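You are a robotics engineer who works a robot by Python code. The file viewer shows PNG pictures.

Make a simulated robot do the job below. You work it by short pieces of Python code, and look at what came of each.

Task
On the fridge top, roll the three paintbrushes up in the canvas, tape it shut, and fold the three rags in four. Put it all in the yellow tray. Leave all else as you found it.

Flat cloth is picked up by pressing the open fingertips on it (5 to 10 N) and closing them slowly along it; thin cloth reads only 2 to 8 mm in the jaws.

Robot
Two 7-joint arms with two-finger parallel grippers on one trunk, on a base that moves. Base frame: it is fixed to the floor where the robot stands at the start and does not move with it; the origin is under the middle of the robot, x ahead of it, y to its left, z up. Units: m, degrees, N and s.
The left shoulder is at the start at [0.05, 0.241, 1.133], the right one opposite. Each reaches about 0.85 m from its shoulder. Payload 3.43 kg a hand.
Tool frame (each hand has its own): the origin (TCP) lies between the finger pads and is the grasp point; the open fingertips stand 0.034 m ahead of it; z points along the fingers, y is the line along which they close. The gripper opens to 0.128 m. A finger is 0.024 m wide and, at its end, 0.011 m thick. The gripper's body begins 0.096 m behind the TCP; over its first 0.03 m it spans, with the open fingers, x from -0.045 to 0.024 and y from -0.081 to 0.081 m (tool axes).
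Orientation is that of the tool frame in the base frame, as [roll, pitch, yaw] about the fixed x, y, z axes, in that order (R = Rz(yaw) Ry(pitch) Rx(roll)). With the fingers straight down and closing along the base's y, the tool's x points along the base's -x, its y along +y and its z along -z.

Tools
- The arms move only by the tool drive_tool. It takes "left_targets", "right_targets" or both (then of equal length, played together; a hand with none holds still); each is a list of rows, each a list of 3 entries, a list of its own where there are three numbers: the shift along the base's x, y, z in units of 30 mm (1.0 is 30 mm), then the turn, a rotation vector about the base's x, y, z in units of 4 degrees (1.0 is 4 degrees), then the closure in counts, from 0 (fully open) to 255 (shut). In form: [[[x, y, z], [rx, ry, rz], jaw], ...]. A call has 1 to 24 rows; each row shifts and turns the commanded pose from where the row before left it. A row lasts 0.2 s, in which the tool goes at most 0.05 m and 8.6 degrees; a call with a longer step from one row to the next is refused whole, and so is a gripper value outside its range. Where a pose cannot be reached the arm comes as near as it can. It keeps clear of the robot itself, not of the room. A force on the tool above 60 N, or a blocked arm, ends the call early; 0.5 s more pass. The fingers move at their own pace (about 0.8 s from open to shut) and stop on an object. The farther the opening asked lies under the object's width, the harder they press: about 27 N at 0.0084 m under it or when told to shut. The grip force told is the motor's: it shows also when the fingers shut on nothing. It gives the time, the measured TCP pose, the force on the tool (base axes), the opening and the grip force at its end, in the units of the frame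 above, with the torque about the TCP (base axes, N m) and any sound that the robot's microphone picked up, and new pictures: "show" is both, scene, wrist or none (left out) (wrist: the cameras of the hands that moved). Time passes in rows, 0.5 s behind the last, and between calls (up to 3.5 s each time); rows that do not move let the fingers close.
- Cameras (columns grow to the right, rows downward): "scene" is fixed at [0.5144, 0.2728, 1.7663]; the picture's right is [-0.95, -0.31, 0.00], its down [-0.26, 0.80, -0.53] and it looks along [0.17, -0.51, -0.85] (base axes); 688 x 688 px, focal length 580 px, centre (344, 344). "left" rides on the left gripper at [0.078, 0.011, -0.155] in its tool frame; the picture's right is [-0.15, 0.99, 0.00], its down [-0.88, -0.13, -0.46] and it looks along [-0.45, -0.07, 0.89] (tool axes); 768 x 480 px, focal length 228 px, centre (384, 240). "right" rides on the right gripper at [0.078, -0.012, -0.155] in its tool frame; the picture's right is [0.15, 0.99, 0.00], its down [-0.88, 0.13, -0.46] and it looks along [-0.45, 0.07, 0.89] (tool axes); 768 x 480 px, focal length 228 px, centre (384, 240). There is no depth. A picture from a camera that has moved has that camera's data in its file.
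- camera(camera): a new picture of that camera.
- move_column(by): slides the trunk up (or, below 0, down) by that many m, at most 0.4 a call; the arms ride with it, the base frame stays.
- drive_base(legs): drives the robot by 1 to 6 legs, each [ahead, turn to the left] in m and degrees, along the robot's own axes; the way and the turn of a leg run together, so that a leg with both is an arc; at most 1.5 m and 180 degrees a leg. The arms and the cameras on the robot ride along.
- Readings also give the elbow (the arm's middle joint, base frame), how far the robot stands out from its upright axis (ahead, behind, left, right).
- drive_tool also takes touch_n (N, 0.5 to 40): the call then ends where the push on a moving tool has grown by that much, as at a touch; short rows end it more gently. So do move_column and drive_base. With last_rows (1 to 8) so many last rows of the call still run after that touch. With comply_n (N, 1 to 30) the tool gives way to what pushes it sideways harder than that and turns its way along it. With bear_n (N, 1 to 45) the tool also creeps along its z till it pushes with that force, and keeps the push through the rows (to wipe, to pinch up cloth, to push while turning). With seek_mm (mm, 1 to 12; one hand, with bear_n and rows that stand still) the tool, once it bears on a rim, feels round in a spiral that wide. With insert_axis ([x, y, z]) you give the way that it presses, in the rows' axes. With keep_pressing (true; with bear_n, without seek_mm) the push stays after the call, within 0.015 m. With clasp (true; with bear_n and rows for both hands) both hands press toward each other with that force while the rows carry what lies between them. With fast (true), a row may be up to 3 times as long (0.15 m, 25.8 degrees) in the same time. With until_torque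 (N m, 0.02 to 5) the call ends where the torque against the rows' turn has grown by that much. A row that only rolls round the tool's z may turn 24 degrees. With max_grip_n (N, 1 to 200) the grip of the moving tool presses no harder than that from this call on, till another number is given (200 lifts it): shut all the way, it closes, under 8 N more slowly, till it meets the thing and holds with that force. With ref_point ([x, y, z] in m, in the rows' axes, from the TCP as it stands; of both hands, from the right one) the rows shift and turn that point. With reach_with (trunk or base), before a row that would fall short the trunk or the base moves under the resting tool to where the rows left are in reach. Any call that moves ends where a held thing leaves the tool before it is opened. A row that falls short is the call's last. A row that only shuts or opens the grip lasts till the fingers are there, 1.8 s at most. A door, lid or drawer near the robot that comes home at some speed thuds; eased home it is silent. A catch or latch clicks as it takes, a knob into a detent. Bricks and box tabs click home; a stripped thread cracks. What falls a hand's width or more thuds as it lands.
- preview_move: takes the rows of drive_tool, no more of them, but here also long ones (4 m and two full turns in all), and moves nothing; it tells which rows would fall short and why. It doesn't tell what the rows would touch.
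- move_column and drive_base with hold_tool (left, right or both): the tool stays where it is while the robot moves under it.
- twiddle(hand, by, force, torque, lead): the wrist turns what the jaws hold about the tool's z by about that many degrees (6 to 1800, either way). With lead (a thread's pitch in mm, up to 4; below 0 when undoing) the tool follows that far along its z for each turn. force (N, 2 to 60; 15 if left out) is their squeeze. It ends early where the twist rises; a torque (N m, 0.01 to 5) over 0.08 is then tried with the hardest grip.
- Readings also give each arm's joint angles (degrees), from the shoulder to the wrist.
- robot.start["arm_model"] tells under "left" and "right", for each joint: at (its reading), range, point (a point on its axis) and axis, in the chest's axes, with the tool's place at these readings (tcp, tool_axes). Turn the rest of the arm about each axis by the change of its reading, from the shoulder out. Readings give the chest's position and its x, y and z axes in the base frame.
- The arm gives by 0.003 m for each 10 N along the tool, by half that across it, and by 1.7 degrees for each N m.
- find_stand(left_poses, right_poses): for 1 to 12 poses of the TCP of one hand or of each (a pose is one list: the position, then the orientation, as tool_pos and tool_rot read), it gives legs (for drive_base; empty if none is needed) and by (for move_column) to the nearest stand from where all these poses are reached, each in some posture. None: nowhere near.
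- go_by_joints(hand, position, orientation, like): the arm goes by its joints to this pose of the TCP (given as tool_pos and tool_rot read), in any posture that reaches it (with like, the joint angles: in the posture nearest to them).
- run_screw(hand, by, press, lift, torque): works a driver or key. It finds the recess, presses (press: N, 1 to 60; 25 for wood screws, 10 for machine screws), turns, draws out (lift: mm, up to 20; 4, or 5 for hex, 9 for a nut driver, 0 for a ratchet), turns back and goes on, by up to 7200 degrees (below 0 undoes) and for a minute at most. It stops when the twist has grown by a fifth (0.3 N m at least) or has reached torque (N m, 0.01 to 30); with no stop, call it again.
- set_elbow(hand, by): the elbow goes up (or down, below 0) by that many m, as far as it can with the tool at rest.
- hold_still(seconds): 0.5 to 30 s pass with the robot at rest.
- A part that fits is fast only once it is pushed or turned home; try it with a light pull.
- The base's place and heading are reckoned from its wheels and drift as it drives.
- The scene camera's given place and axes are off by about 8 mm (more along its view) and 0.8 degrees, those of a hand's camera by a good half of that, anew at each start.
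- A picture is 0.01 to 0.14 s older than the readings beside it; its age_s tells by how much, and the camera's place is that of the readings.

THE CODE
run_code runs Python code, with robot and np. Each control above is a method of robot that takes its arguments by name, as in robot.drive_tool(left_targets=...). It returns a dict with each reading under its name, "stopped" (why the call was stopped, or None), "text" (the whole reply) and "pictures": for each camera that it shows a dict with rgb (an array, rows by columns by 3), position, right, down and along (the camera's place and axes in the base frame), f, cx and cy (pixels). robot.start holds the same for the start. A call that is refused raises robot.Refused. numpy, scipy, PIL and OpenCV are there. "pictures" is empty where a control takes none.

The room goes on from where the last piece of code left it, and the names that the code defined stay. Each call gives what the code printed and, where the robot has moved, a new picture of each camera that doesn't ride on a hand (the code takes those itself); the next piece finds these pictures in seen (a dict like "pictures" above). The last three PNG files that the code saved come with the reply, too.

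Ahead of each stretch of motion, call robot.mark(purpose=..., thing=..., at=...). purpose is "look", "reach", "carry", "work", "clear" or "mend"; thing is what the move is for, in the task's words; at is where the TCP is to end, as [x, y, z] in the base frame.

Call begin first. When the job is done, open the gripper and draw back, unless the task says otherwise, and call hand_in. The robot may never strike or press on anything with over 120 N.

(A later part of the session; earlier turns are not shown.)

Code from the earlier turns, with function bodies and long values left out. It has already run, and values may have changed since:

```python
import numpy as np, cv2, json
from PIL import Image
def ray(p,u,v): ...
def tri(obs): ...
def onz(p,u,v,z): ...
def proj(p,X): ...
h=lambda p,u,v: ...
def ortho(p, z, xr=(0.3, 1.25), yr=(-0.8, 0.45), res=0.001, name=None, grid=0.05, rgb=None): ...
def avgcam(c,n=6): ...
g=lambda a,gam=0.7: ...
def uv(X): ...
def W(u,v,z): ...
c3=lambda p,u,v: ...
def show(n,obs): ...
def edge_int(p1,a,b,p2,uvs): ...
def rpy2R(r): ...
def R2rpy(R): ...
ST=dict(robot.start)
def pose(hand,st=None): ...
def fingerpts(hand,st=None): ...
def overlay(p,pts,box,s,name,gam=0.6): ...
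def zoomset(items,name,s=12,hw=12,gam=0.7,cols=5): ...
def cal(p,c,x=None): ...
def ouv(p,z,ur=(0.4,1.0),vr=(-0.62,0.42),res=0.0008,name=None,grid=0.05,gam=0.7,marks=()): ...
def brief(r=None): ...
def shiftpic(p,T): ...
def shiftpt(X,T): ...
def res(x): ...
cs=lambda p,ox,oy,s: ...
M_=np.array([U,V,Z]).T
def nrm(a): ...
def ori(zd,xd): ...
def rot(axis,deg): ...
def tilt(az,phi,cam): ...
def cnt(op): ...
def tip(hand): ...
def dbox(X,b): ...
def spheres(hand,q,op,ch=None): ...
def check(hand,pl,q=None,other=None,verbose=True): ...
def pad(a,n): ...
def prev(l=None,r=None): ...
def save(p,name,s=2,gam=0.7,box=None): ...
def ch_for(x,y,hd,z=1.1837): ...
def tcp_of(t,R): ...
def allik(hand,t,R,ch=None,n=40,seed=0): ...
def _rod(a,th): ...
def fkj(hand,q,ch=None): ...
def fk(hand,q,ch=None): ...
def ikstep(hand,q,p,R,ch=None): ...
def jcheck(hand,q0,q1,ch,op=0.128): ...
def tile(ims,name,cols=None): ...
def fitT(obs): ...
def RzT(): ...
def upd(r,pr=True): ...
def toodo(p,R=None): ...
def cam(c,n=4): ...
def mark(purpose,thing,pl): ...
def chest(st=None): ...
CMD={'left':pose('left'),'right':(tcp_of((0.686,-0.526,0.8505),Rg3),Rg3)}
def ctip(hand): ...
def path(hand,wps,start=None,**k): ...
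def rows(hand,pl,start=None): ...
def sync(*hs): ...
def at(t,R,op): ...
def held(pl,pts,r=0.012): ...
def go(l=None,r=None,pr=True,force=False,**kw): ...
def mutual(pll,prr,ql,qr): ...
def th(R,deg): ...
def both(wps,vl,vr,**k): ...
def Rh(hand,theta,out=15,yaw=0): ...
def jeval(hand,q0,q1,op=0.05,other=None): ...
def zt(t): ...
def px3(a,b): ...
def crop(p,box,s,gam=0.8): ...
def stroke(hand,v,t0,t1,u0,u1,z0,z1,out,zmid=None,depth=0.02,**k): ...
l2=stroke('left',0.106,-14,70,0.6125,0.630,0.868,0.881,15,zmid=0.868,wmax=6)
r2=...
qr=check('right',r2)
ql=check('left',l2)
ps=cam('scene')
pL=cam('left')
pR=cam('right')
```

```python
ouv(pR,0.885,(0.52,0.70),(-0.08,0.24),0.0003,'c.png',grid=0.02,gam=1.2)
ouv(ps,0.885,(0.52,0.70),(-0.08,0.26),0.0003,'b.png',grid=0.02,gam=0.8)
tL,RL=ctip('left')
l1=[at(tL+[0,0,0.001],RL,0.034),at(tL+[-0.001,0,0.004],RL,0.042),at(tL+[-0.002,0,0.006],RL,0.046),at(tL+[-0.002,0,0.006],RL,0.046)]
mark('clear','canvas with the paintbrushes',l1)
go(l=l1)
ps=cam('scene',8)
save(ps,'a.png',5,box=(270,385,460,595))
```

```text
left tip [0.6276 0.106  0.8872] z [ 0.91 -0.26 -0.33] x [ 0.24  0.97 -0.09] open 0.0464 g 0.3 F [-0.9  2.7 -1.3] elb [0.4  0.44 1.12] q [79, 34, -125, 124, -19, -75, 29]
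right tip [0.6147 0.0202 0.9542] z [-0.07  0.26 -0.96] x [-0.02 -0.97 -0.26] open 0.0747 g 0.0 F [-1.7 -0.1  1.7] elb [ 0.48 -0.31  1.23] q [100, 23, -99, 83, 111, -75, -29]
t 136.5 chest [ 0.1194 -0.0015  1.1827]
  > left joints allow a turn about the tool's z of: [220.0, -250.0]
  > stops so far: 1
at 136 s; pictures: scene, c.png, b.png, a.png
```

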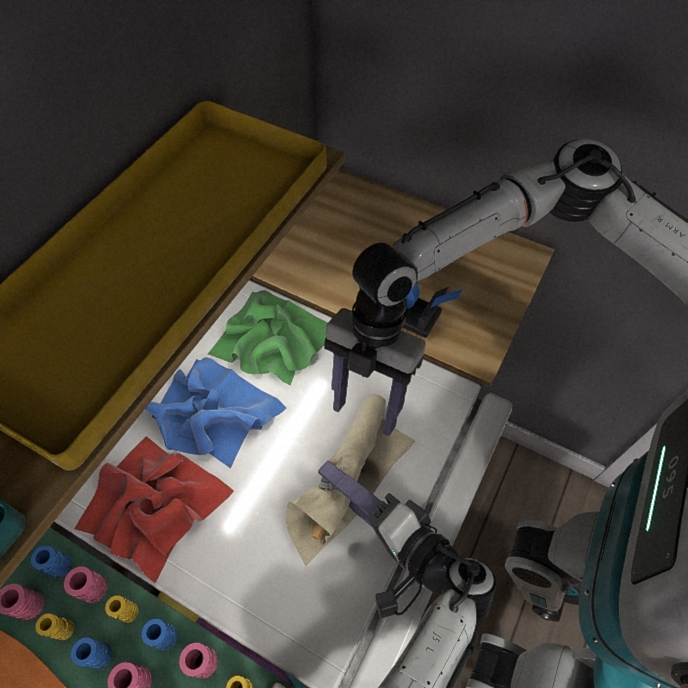

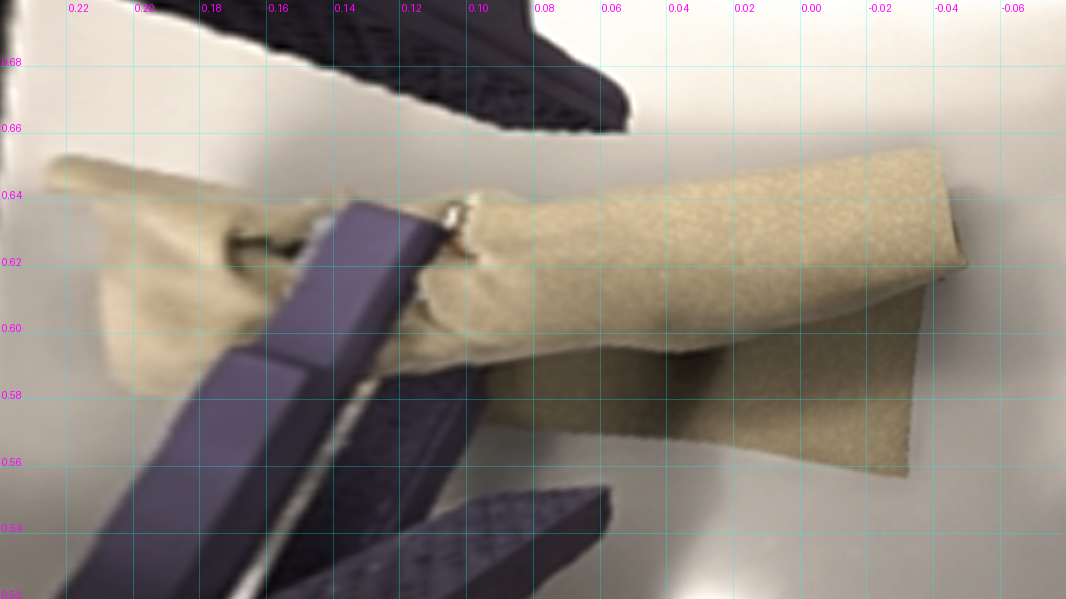

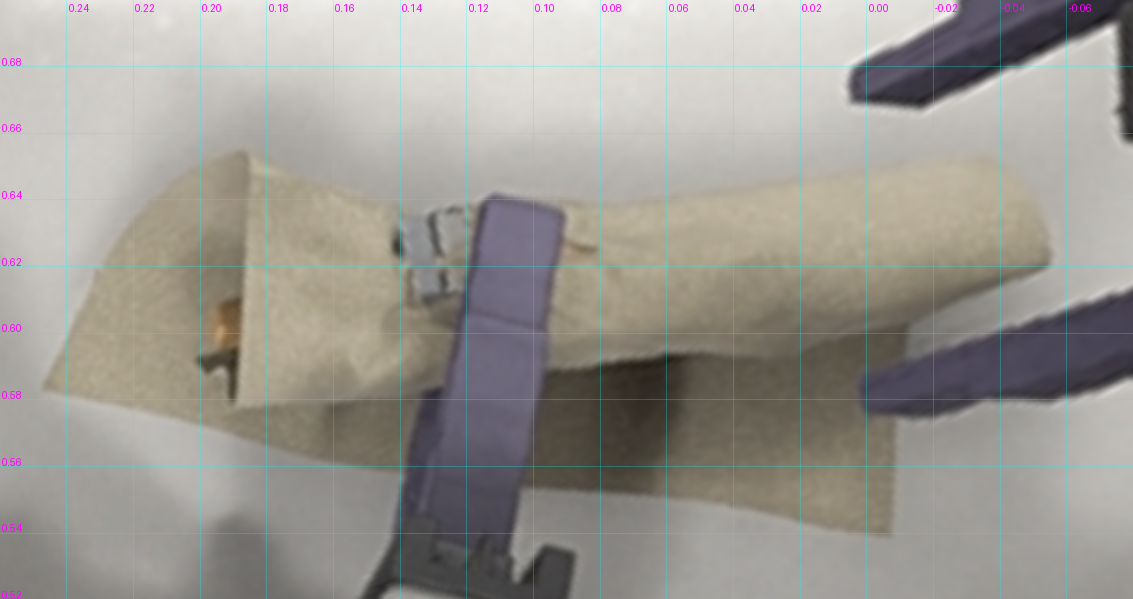

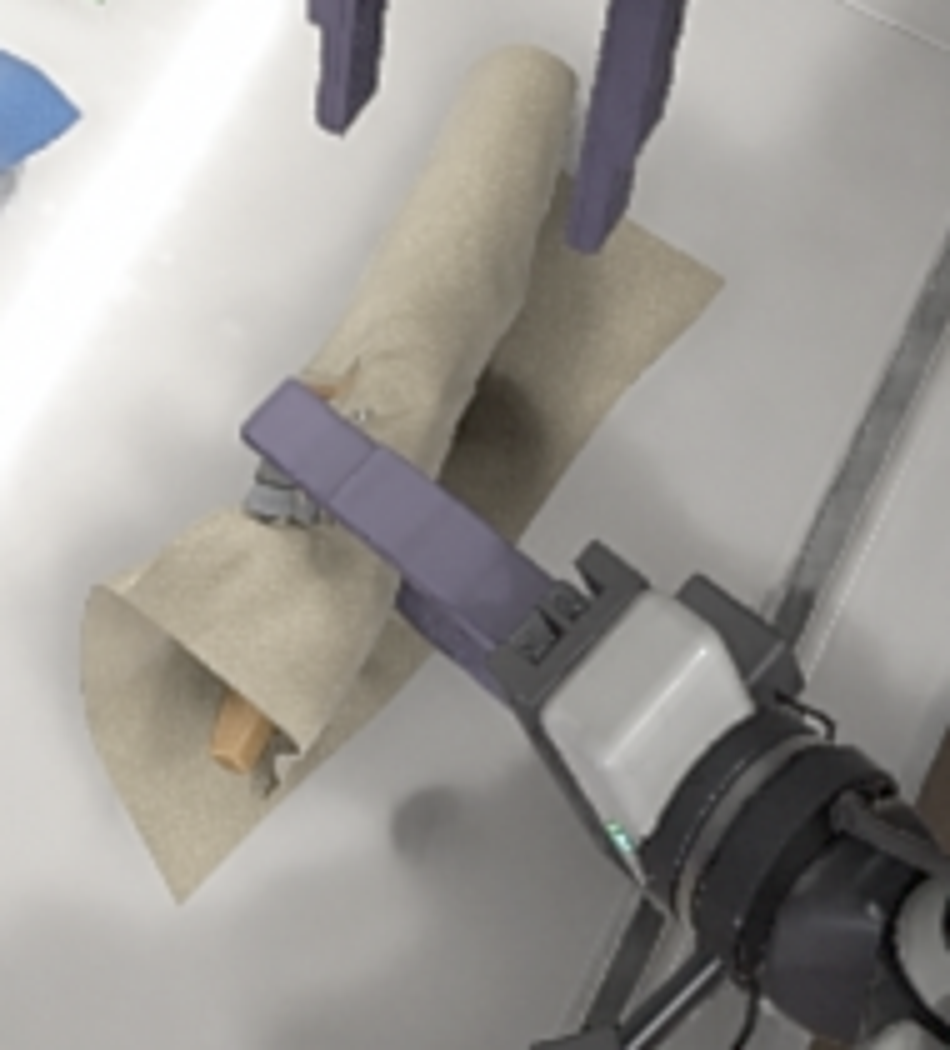

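```python
ps=cam('scene',12);pL=cam('left',8);pR=cam('right',8)
crop(ps,(280,440,370,570),9).save('a.png');save(pR,'c.png',5,gam=1.2,box=(320,90,470,305));save(pL,'b.png',4,gam=0.8,box=(230,20,490,305))
```

```text
at 136 s; pictures: a.png, c.png, b.png
```

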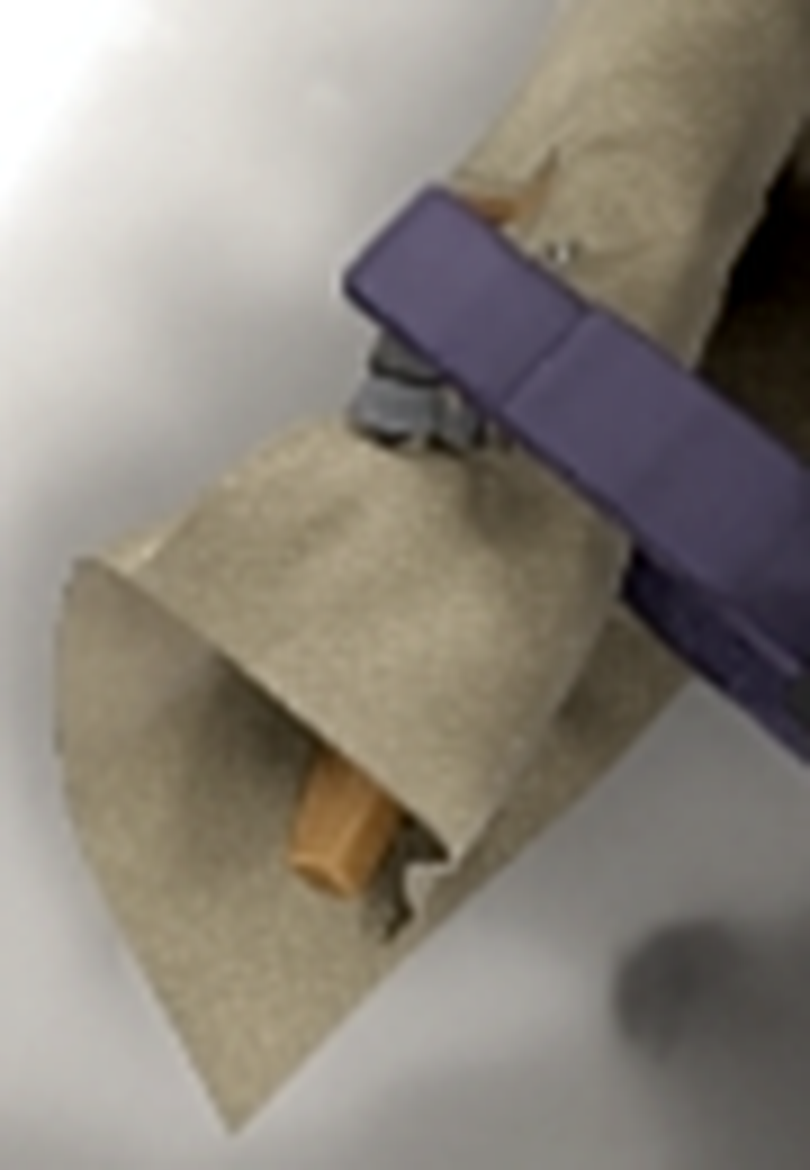

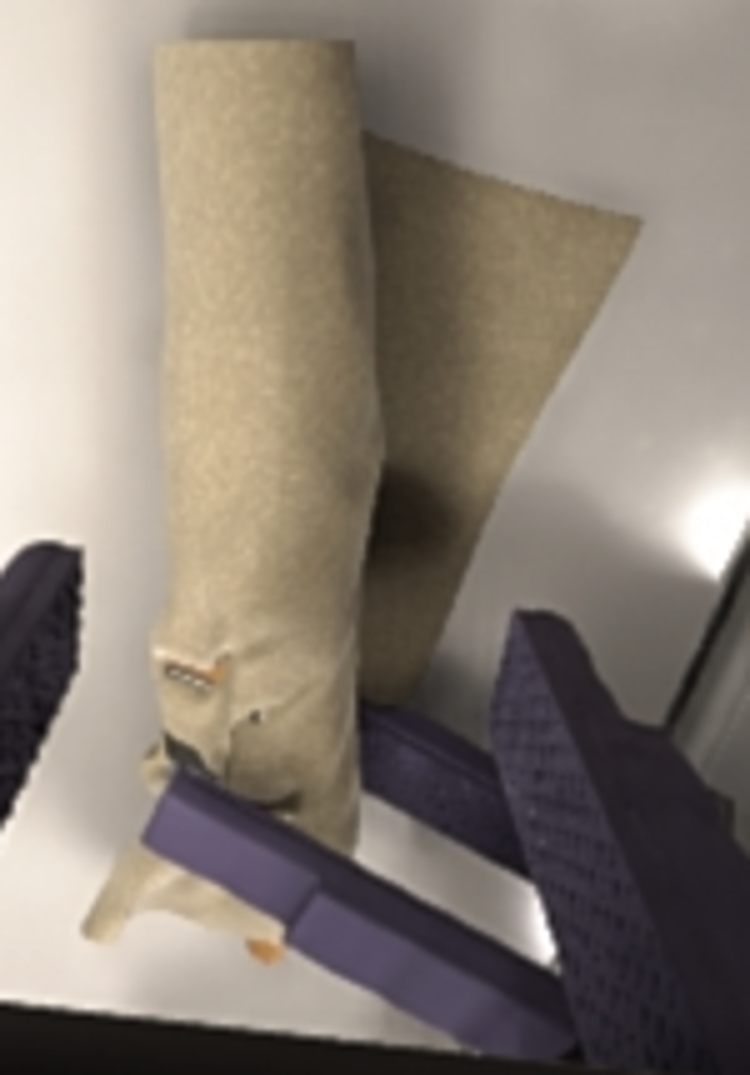

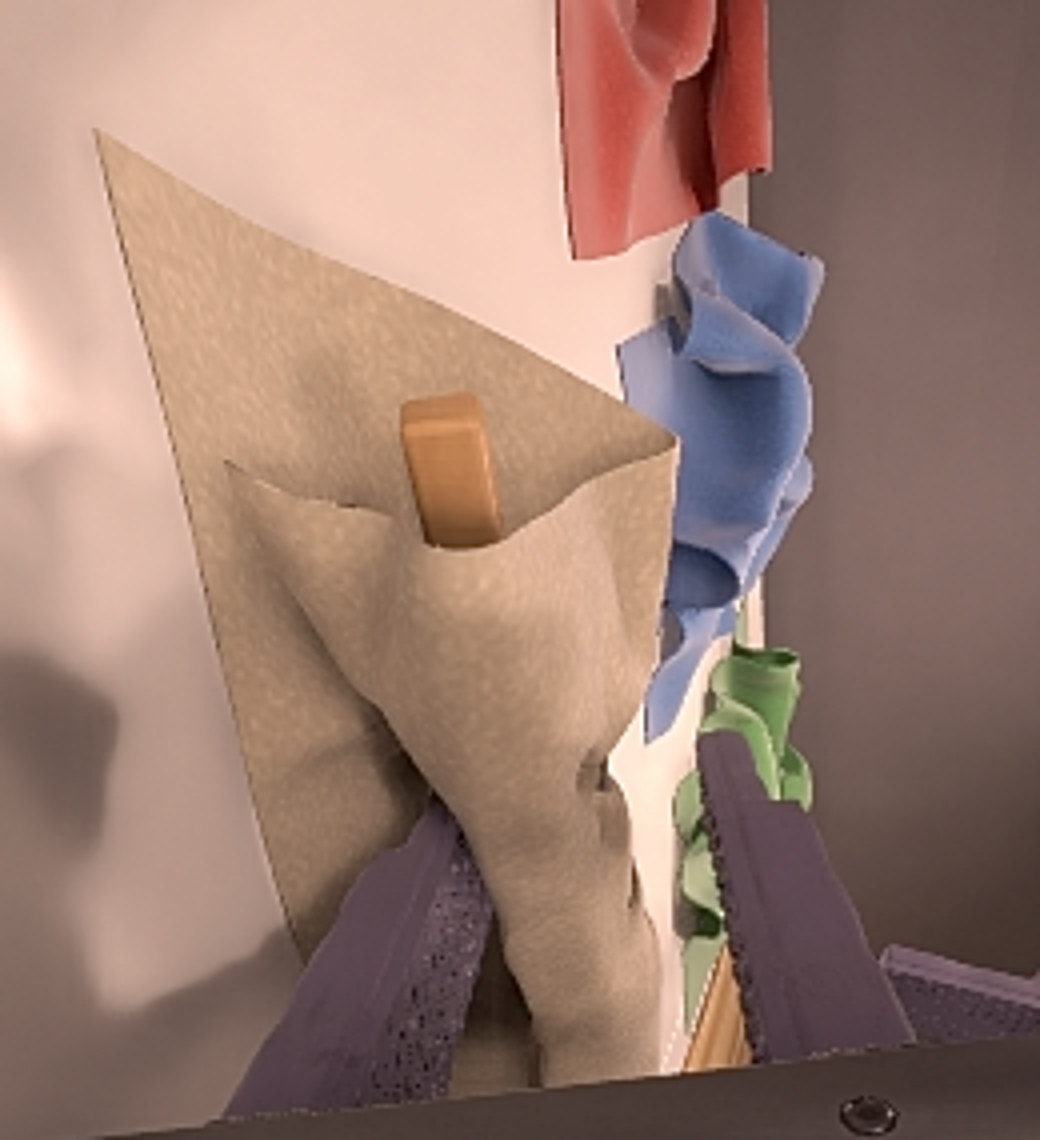

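```python
Rc=Rh('right',-14,10)
r1=path('right',[((0.627,0.048,0.915),Rc,0.068),((0.616,0.058,0.865),Rc,0.066)],vmax=0.022)
qr=check('right',r1);mutual([(*CMD['left'],0.046)],r1,[np.array(ST['left_joint angles'],float)],qr)
mark('reach','canvas with the paintbrushes',r1)
go(r=r1)
ps=cam('scene',4);pL=cam('left',4);pR=cam('right',4)
save(pR,'c.png',4,gam=1.2,box=(280,50,500,305));save(pL,'b.png',4,gam=0.8,box=(230,20,490,305))
```

```text
right 7 rows err 0.0001 q_end [89, 7, -102, 59, 113, -80, -37] elb [ 0.49 -0.22  1.18] wrist [0.68 0.01 1.12]
   near: {'shelf': (0.049, 'wrist', 3), 'roll': (0.018, 'fing', 6)}
   mutual (0.049, 'fing', 'fing', 6)
left tip [0.6276 0.1061 0.8871] z [ 0.91 -0.26 -0.33] x [ 0.24  0.97 -0.09] open 0.0464 g 0.3 F [-1.1  3.  -0.1] elb [0.4  0.44 1.12] q [79, 34, -125, 124, -19, -75, 29]
right tip [0.6162 0.0579 0.8646] z [-0.25  0.18 -0.95] x [-0.04 -0.98 -0.17] open 0.0658 g 0.0 F [0.2 0.7 1.5] elb [ 0.49 -0.22  1.17] q [89, 7, -102, 57, 114, -80, -38]
t 138.4 chest [ 0.1194 -0.0015  1.1829]
  > right joints allow a turn about the tool's z of: [230.0, -130.0]
  > stops so far: 1
at 138 s; pictures: scene, c.png, b.png
```

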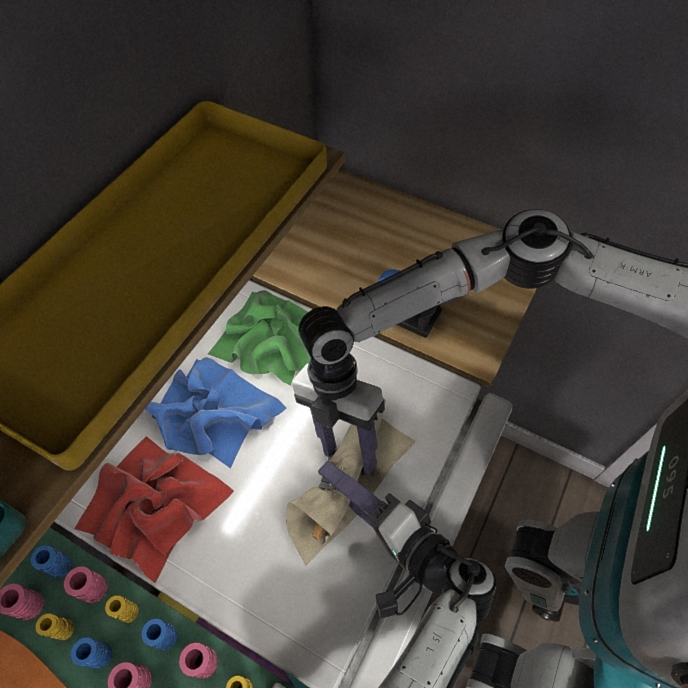

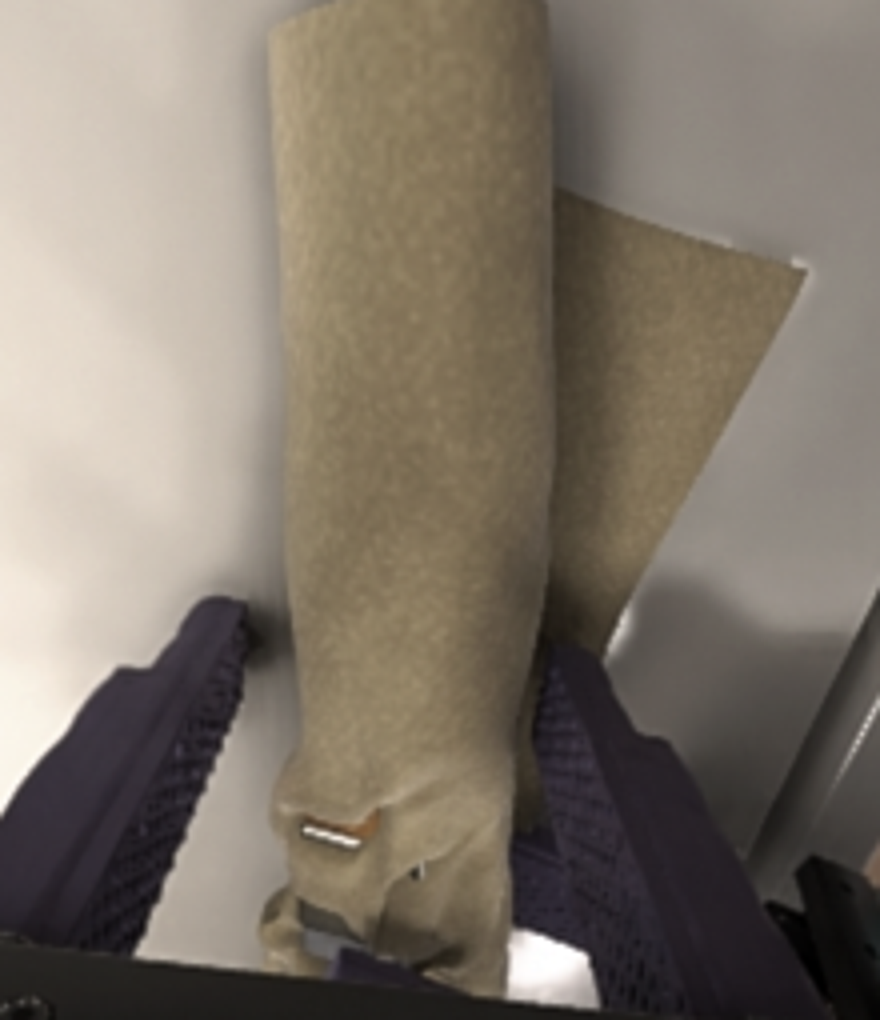

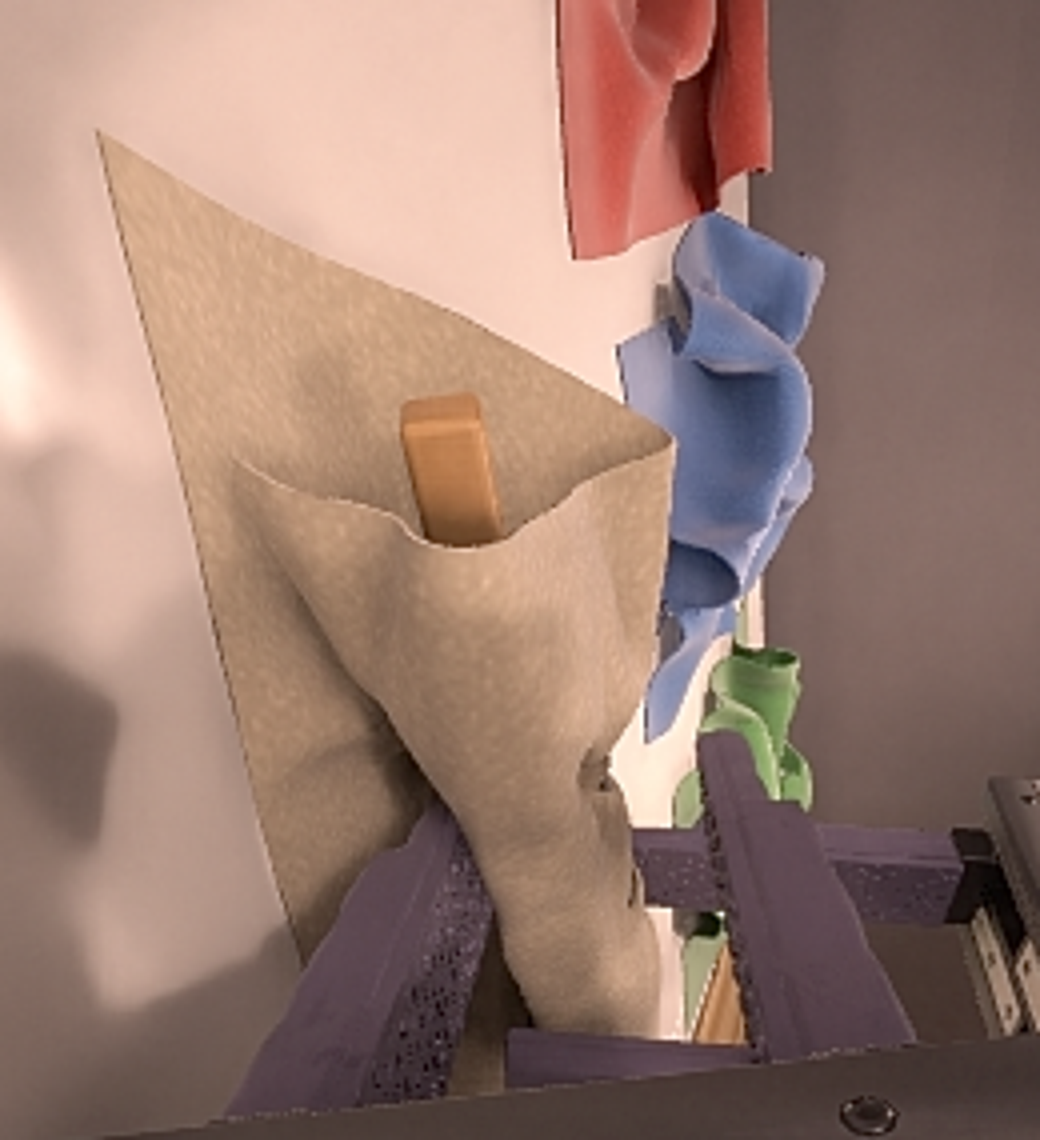

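```python
tr=(0.6135,0.058,0.864)
go(r=[at(tr,Rc,0.054),at(tr,Rc,0)],max_grip_n=4)
ps=cam('scene',4);pL=cam('left',4);pR=cam('right',4)
save(pR,'c.png',4,gam=1.2,box=(280,30,500,305));save(pL,'b.png',4,gam=0.8,box=(230,20,490,305))
```

```text
left tip [0.6275 0.1059 0.8872] z [ 0.91 -0.26 -0.33] x [ 0.24  0.97 -0.09] open 0.0464 g 0.4 F [-1.3  3.2  0.1] elb [0.4  0.44 1.12] q [79, 34, -125, 124, -19, -75, 29]
right tip [0.6137 0.0579 0.863 ] z [-0.25  0.18 -0.95] x [-0.04 -0.98 -0.17] open 0.0433 g 4.7 F [1.6 0.1 1.1] elb [ 0.49 -0.22  1.17] q [89, 7, -102, 58, 113, -80, -38]
t 140.5 chest [ 0.1194 -0.0015  1.1829]
  > right joints allow a turn about the tool's z of: [220.0, -130.0]
  > stops so far: 1
at 141 s; pictures: scene, c.png, b.png
```

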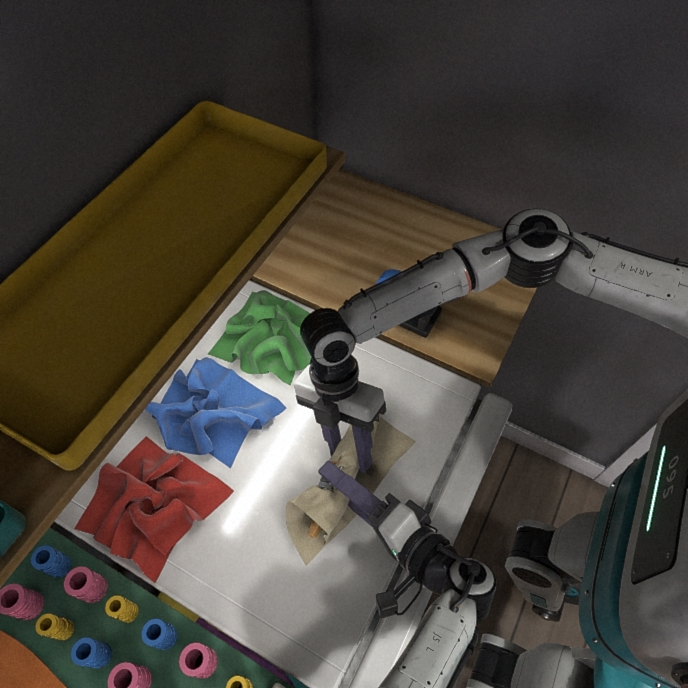

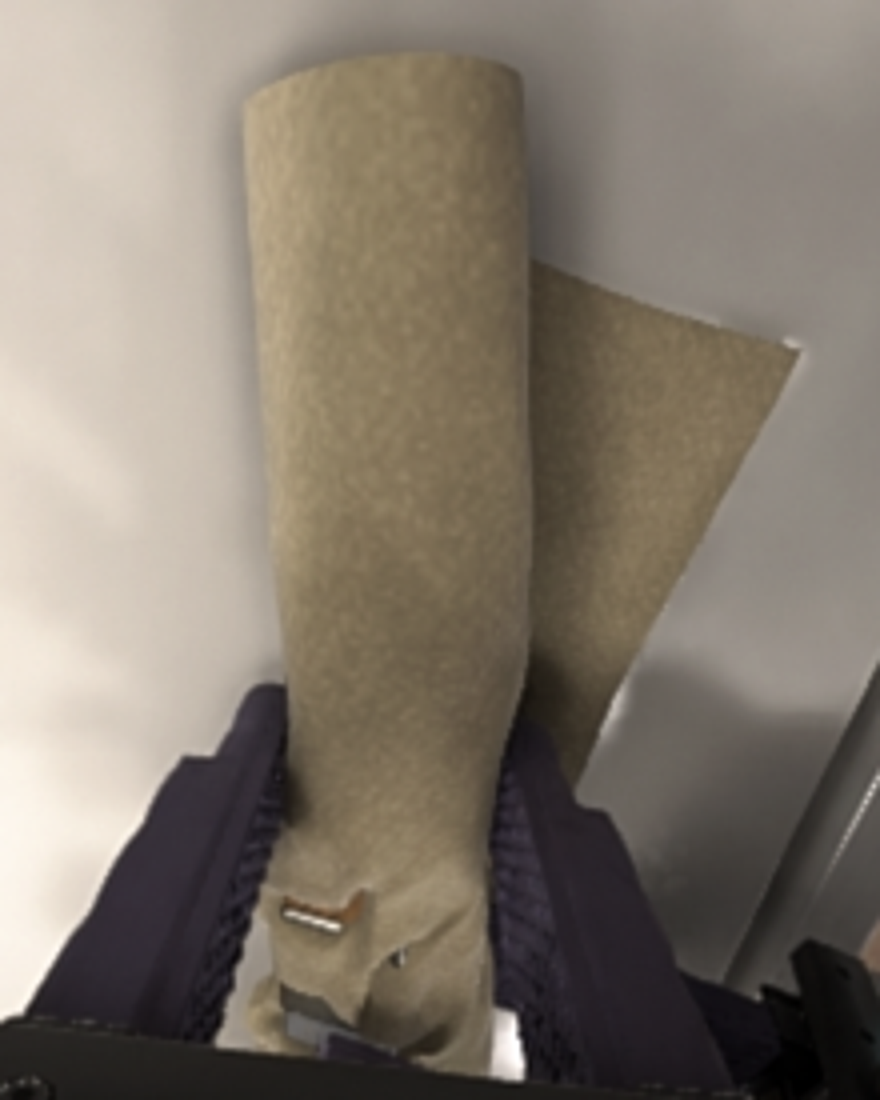

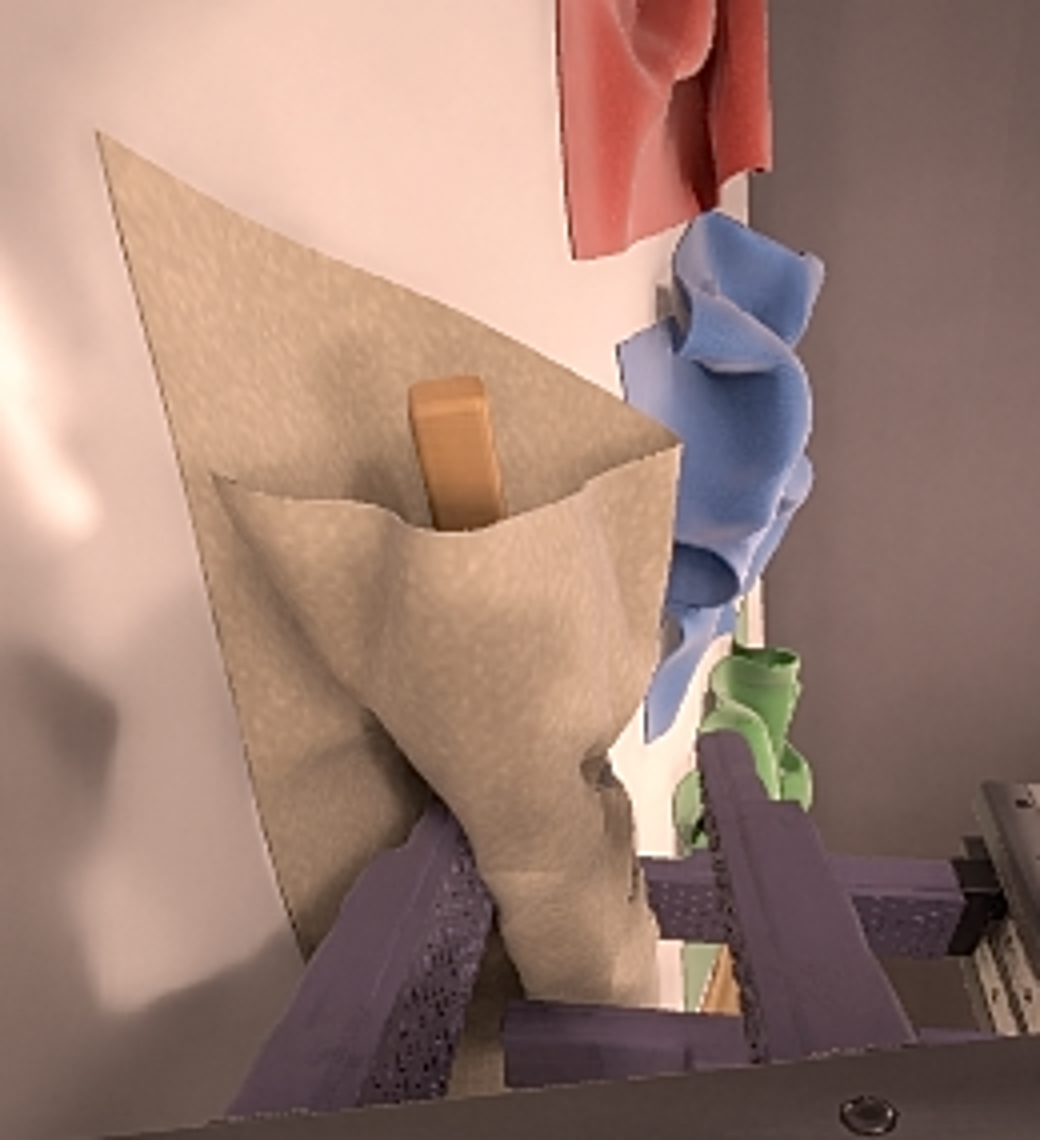

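```python
tL,RL=ctip('left');zL=M_.T@RL[:,2]
la=path('left',[(tL+[0,0,-0.0015],RL,0.046),(tL-0.055*zL+[0,0,-0.003],RL,0.05)],vmax=0.018)
ra=path('right',[((0.6135,0.058,0.867),Rc,0)],n=2,ease=False)
mark('clear','canvas with the paintbrushes',la)
go(l=la,r=ra,pr=False)
r2=stroke('right',0.058,-14,74,0.6135,0.632,0.867,0.889,10,zmid=0.868,wmax=6)
l2=path('left',[((0.572,0.14,0.94),Rh('left',50,18),0.06),((0.598,0.16,0.968),Rh('left',20,18),0.064),((0.62,0.145,0.96),Rh('left',-10,15),0.064)],n=len(r2))
qr=check('right',r2);ql=check('left',l2);mutual(l2,r2,ql,qr)
brief()
pL=cam('left',4);save(pL,'b.png',4,gam=0.8,box=(230,20,490,305))
pR=cam('right',4);save(pR,'c.png',4,gam=1.2,box=(280,30,500,305))
```

```text
right 17 rows err 0.0001 q_end [87, 1, -134, 112, 4, -98, 46] elb [ 0.49 -0.19  1.15] wrist [0.38 0.01 0.96]
   near: {'fridge': (0.008, 'body', 16), 'roll': (0.011, 'fing', 16)}
left 17 rows err 0.0001 q_end [107, 25, -112, 73, 127, -79, -52] elb [0.43 0.39 1.26] wrist [0.67 0.21 1.22]
   near: {'fridge': (0.038, 'fing', 0)}
   mutual (0.073, 'fing', 'body', 5)
left tip [0.5774 0.1207 0.9027] z [ 0.91 -0.26 -0.33] x [ 0.24  0.97 -0.09] open 0.0493 g 0.0 F [-1.   2.2 -0.4] elb [0.38 0.46 1.11] q [75, 40, -124, 135, -24, -81, 24]
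right tip [0.6134 0.0579 0.866 ] z [-0.25  0.18 -0.95] x [-0.04 -0.98 -0.17] open 0.0433 g 5.2 F [ 1.8 -0.9 -0.4] elb [ 0.49 -0.22  1.18] q [89, 7, -102, 58, 114, -80, -38]
t 142.3 chest [ 0.1194 -0.0015  1.1826]
at 142 s; pictures: scene, b.png, c.png
```

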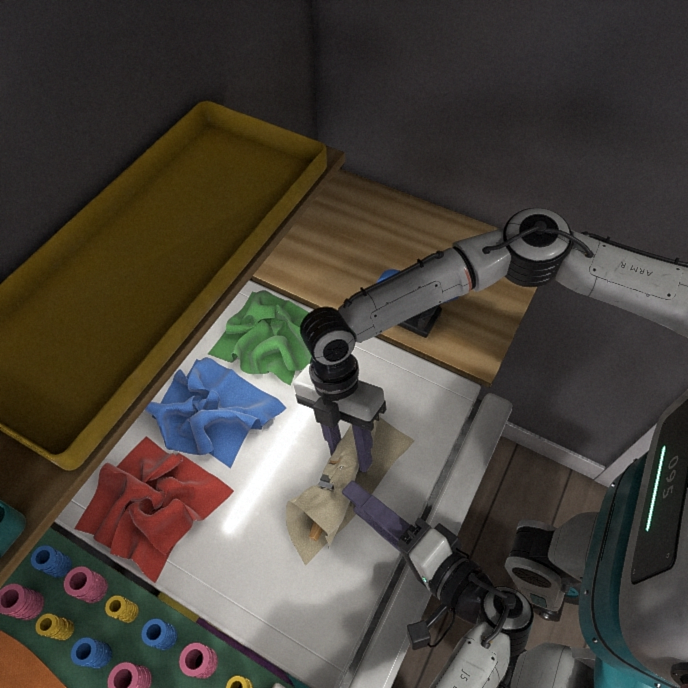

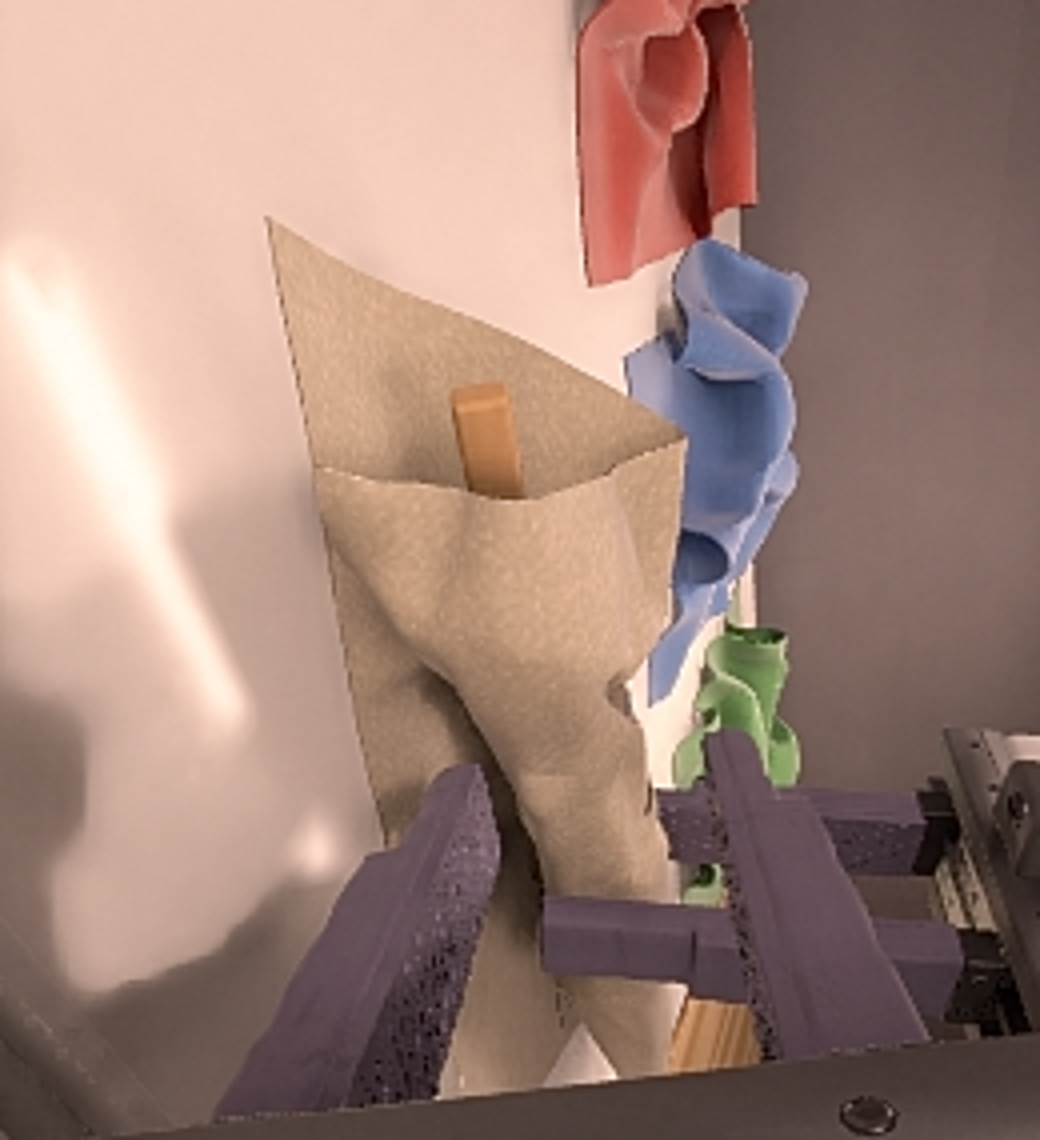

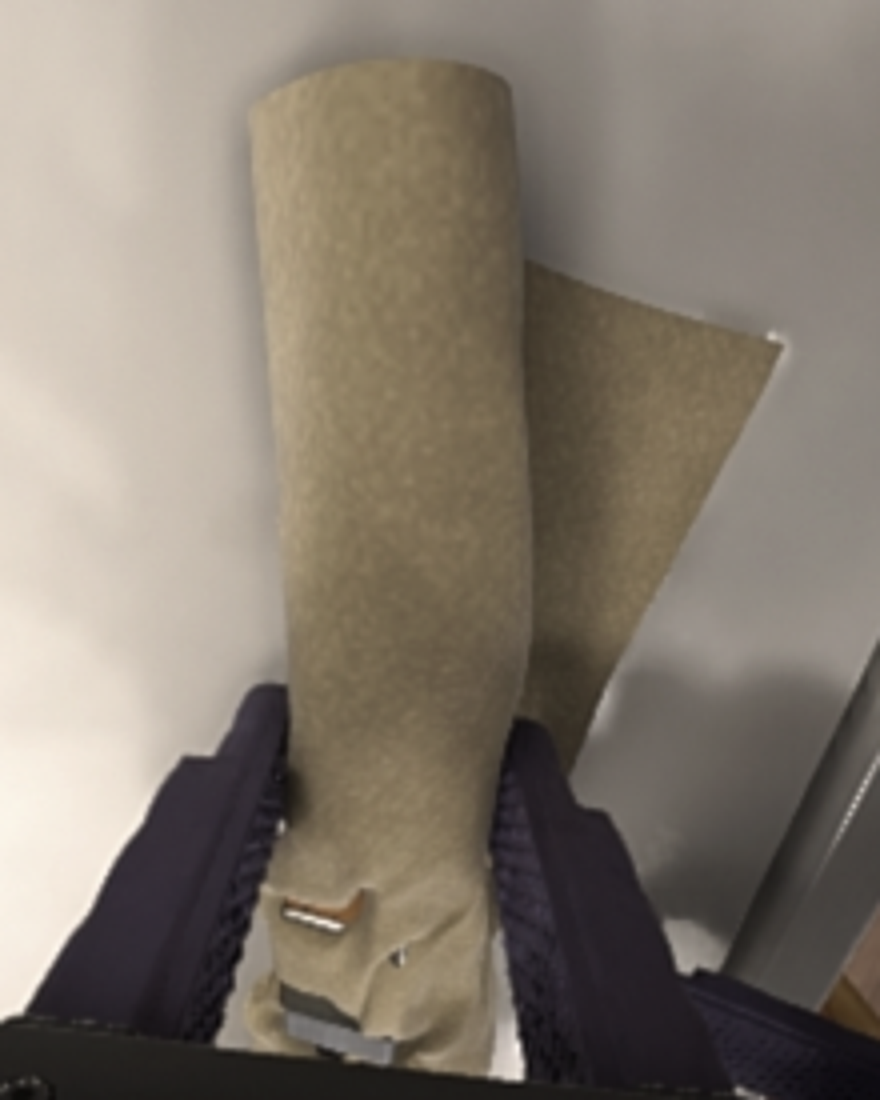

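```python
mark('work','canvas with the paintbrushes',r2)
go(l=l2,r=r2)
ps=cam('scene');pL=cam('left');pR=cam('right')
save(pR,'c.png',3,box=(230,20,620,320));save(pL,'b.png',4,gam=1.0,box=(260,60,500,305));save(ps,'a.png',4,box=(265,380,480,590))
```

```text
left tip [0.6192 0.1451 0.9601] z [-0.17 -0.26 -0.95] x [-0.05  0.97 -0.26] open 0.0643 g 0.1 F [-1.2 -0.1  1.2] elb [0.43 0.4  1.25] q [106, 25, -110, 73, 126, -80, -51]
right tip [0.6316 0.0586 0.8884] z [ 0.95  0.18 -0.28] x [ 0.17 -0.98 -0.05] open 0.0261 g 3.6 F [-1.6 -2.4  2.8] elb [ 0.49 -0.2   1.15] q [86, 2, -133, 112, 3, -98, 45]
t 146.5 chest [ 0.1194 -0.0015  1.1831]
  > left joints allow a turn about the tool's z of: [120.0, -240.0]
  > right joints allow a turn about the tool's z of: [200.0, -240.0]
  > stops so far: 1
at 147 s; pictures: scene, c.png, b.png, a.png
```

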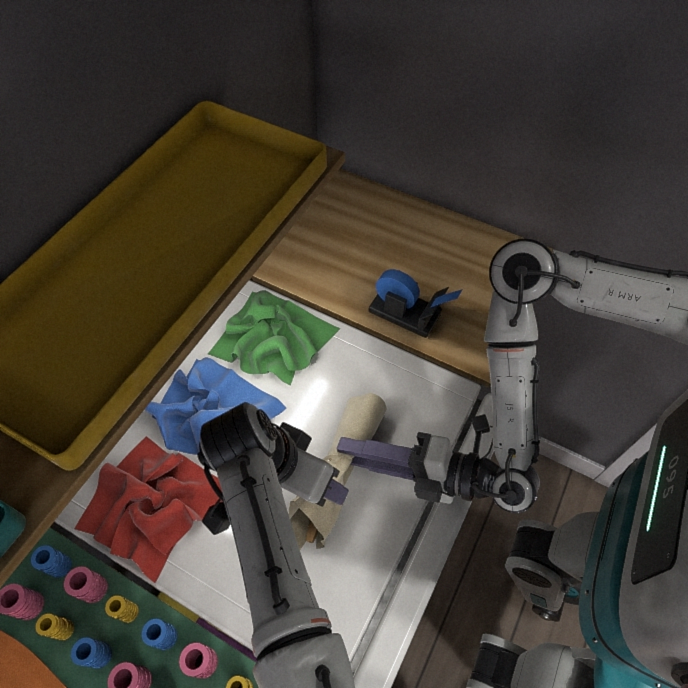

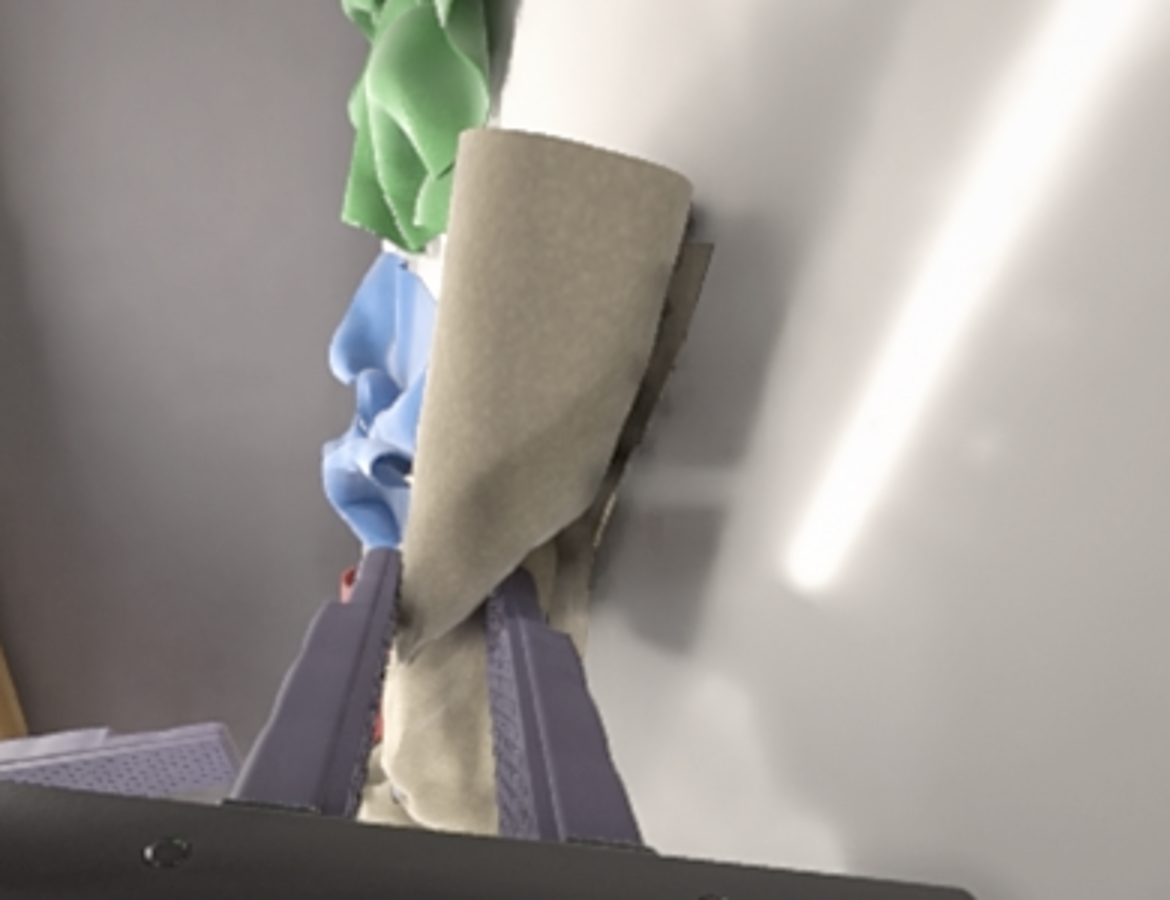

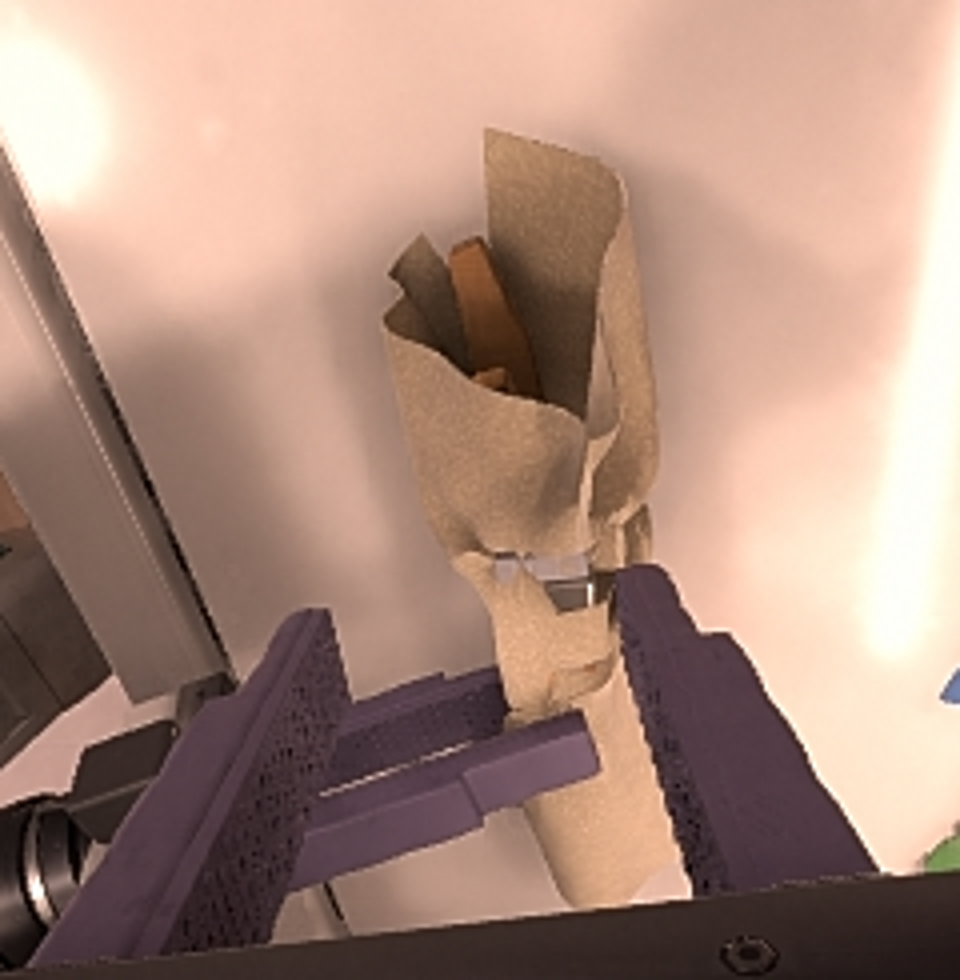

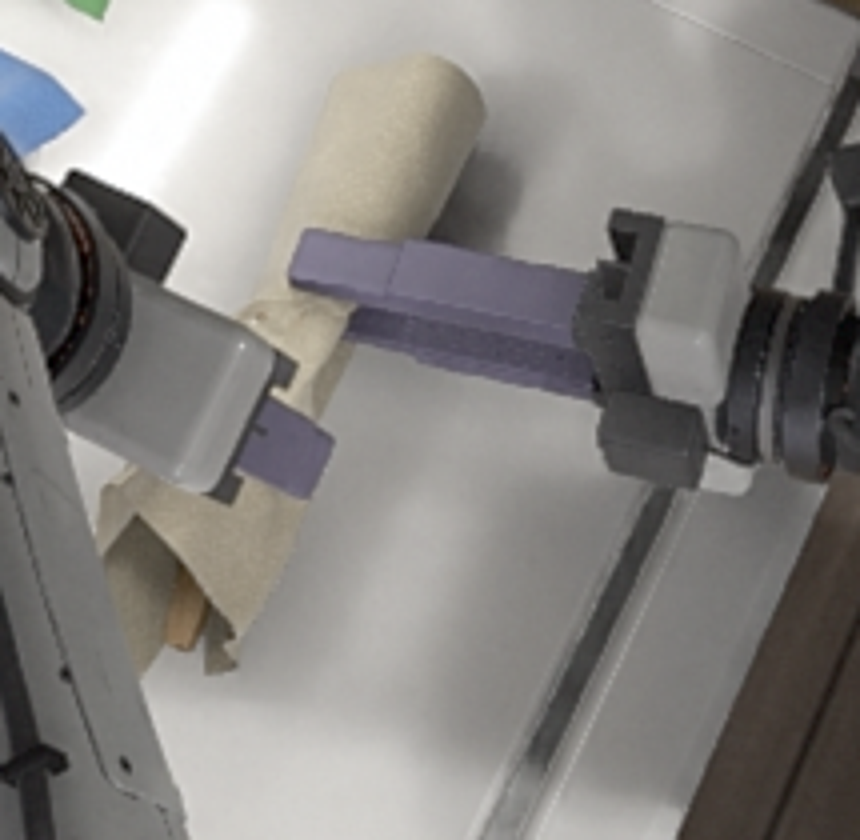

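```python
ps=cam('scene',12);pL=cam('left',8);pR=cam('right',8)
show('narrow handle end',[(pL,377,121.8),(ps,310.8,540)])
show('flap corner',[(pL,260+420/4,60+235/4),(ps,265+213/4,380+673/4)])
show('mouth top',[(pL,260+585/4,60+420/4),(ps,265+138/4,380+515/4)])
print('tail corner L',uv(onz(pL,260+487/4,60+128/4,0.851)),'tail R',uv(onz(pR,230+713/3,20+243/3,0.851)),uv(onz(pR,230+590/3,20+600/3,0.851)))
crop(pL,(340,80,440,295),6,gam=0.9).save('b.png');crop(pR,(335,50,480,300),5,gam=0.6).save('c.png');crop(ps,(280,385,400,560),7).save('a.png')
brief()
```

```text
narrow handle end [0.634  0.0848 0.8546] uv [0.6079 0.1989 0.8546] [0.0007, 0.0007]
flap corner [0.6198 0.0904 0.8464] uv [0.5929 0.2018 0.8464] [0.0012, 0.0012]
mouth top [0.6606 0.056  0.9102] uv [0.6393 0.1754 0.9102] [0.0044, 0.0044]
tail corner L [0.6168 0.2247 0.851 ] tail R [ 0.6126 -0.038   0.851 ] [0.6175 0.0526 0.851 ]
left tip [0.6192 0.1451 0.9601] z [-0.17 -0.26 -0.95] x [-0.05  0.97 -0.26] open 0.0643 g 0.1 F [-1.2 -0.1  1.2] elb [0.43 0.4  1.25] q [106, 25, -110, 73, 126, -80, -51]
right tip [0.6316 0.0586 0.8884] z [ 0.95  0.18 -0.28] x [ 0.17 -0.98 -0.05] open 0.0261 g 3.6 F [-1.6 -2.4  2.8] elb [ 0.49 -0.2   1.15] q [86, 2, -133, 112, 3, -98, 45]
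t 146.5 chest [ 0.1194 -0.0015  1.1831]
at 147 s; pictures: b.png, c.png, a.png
```

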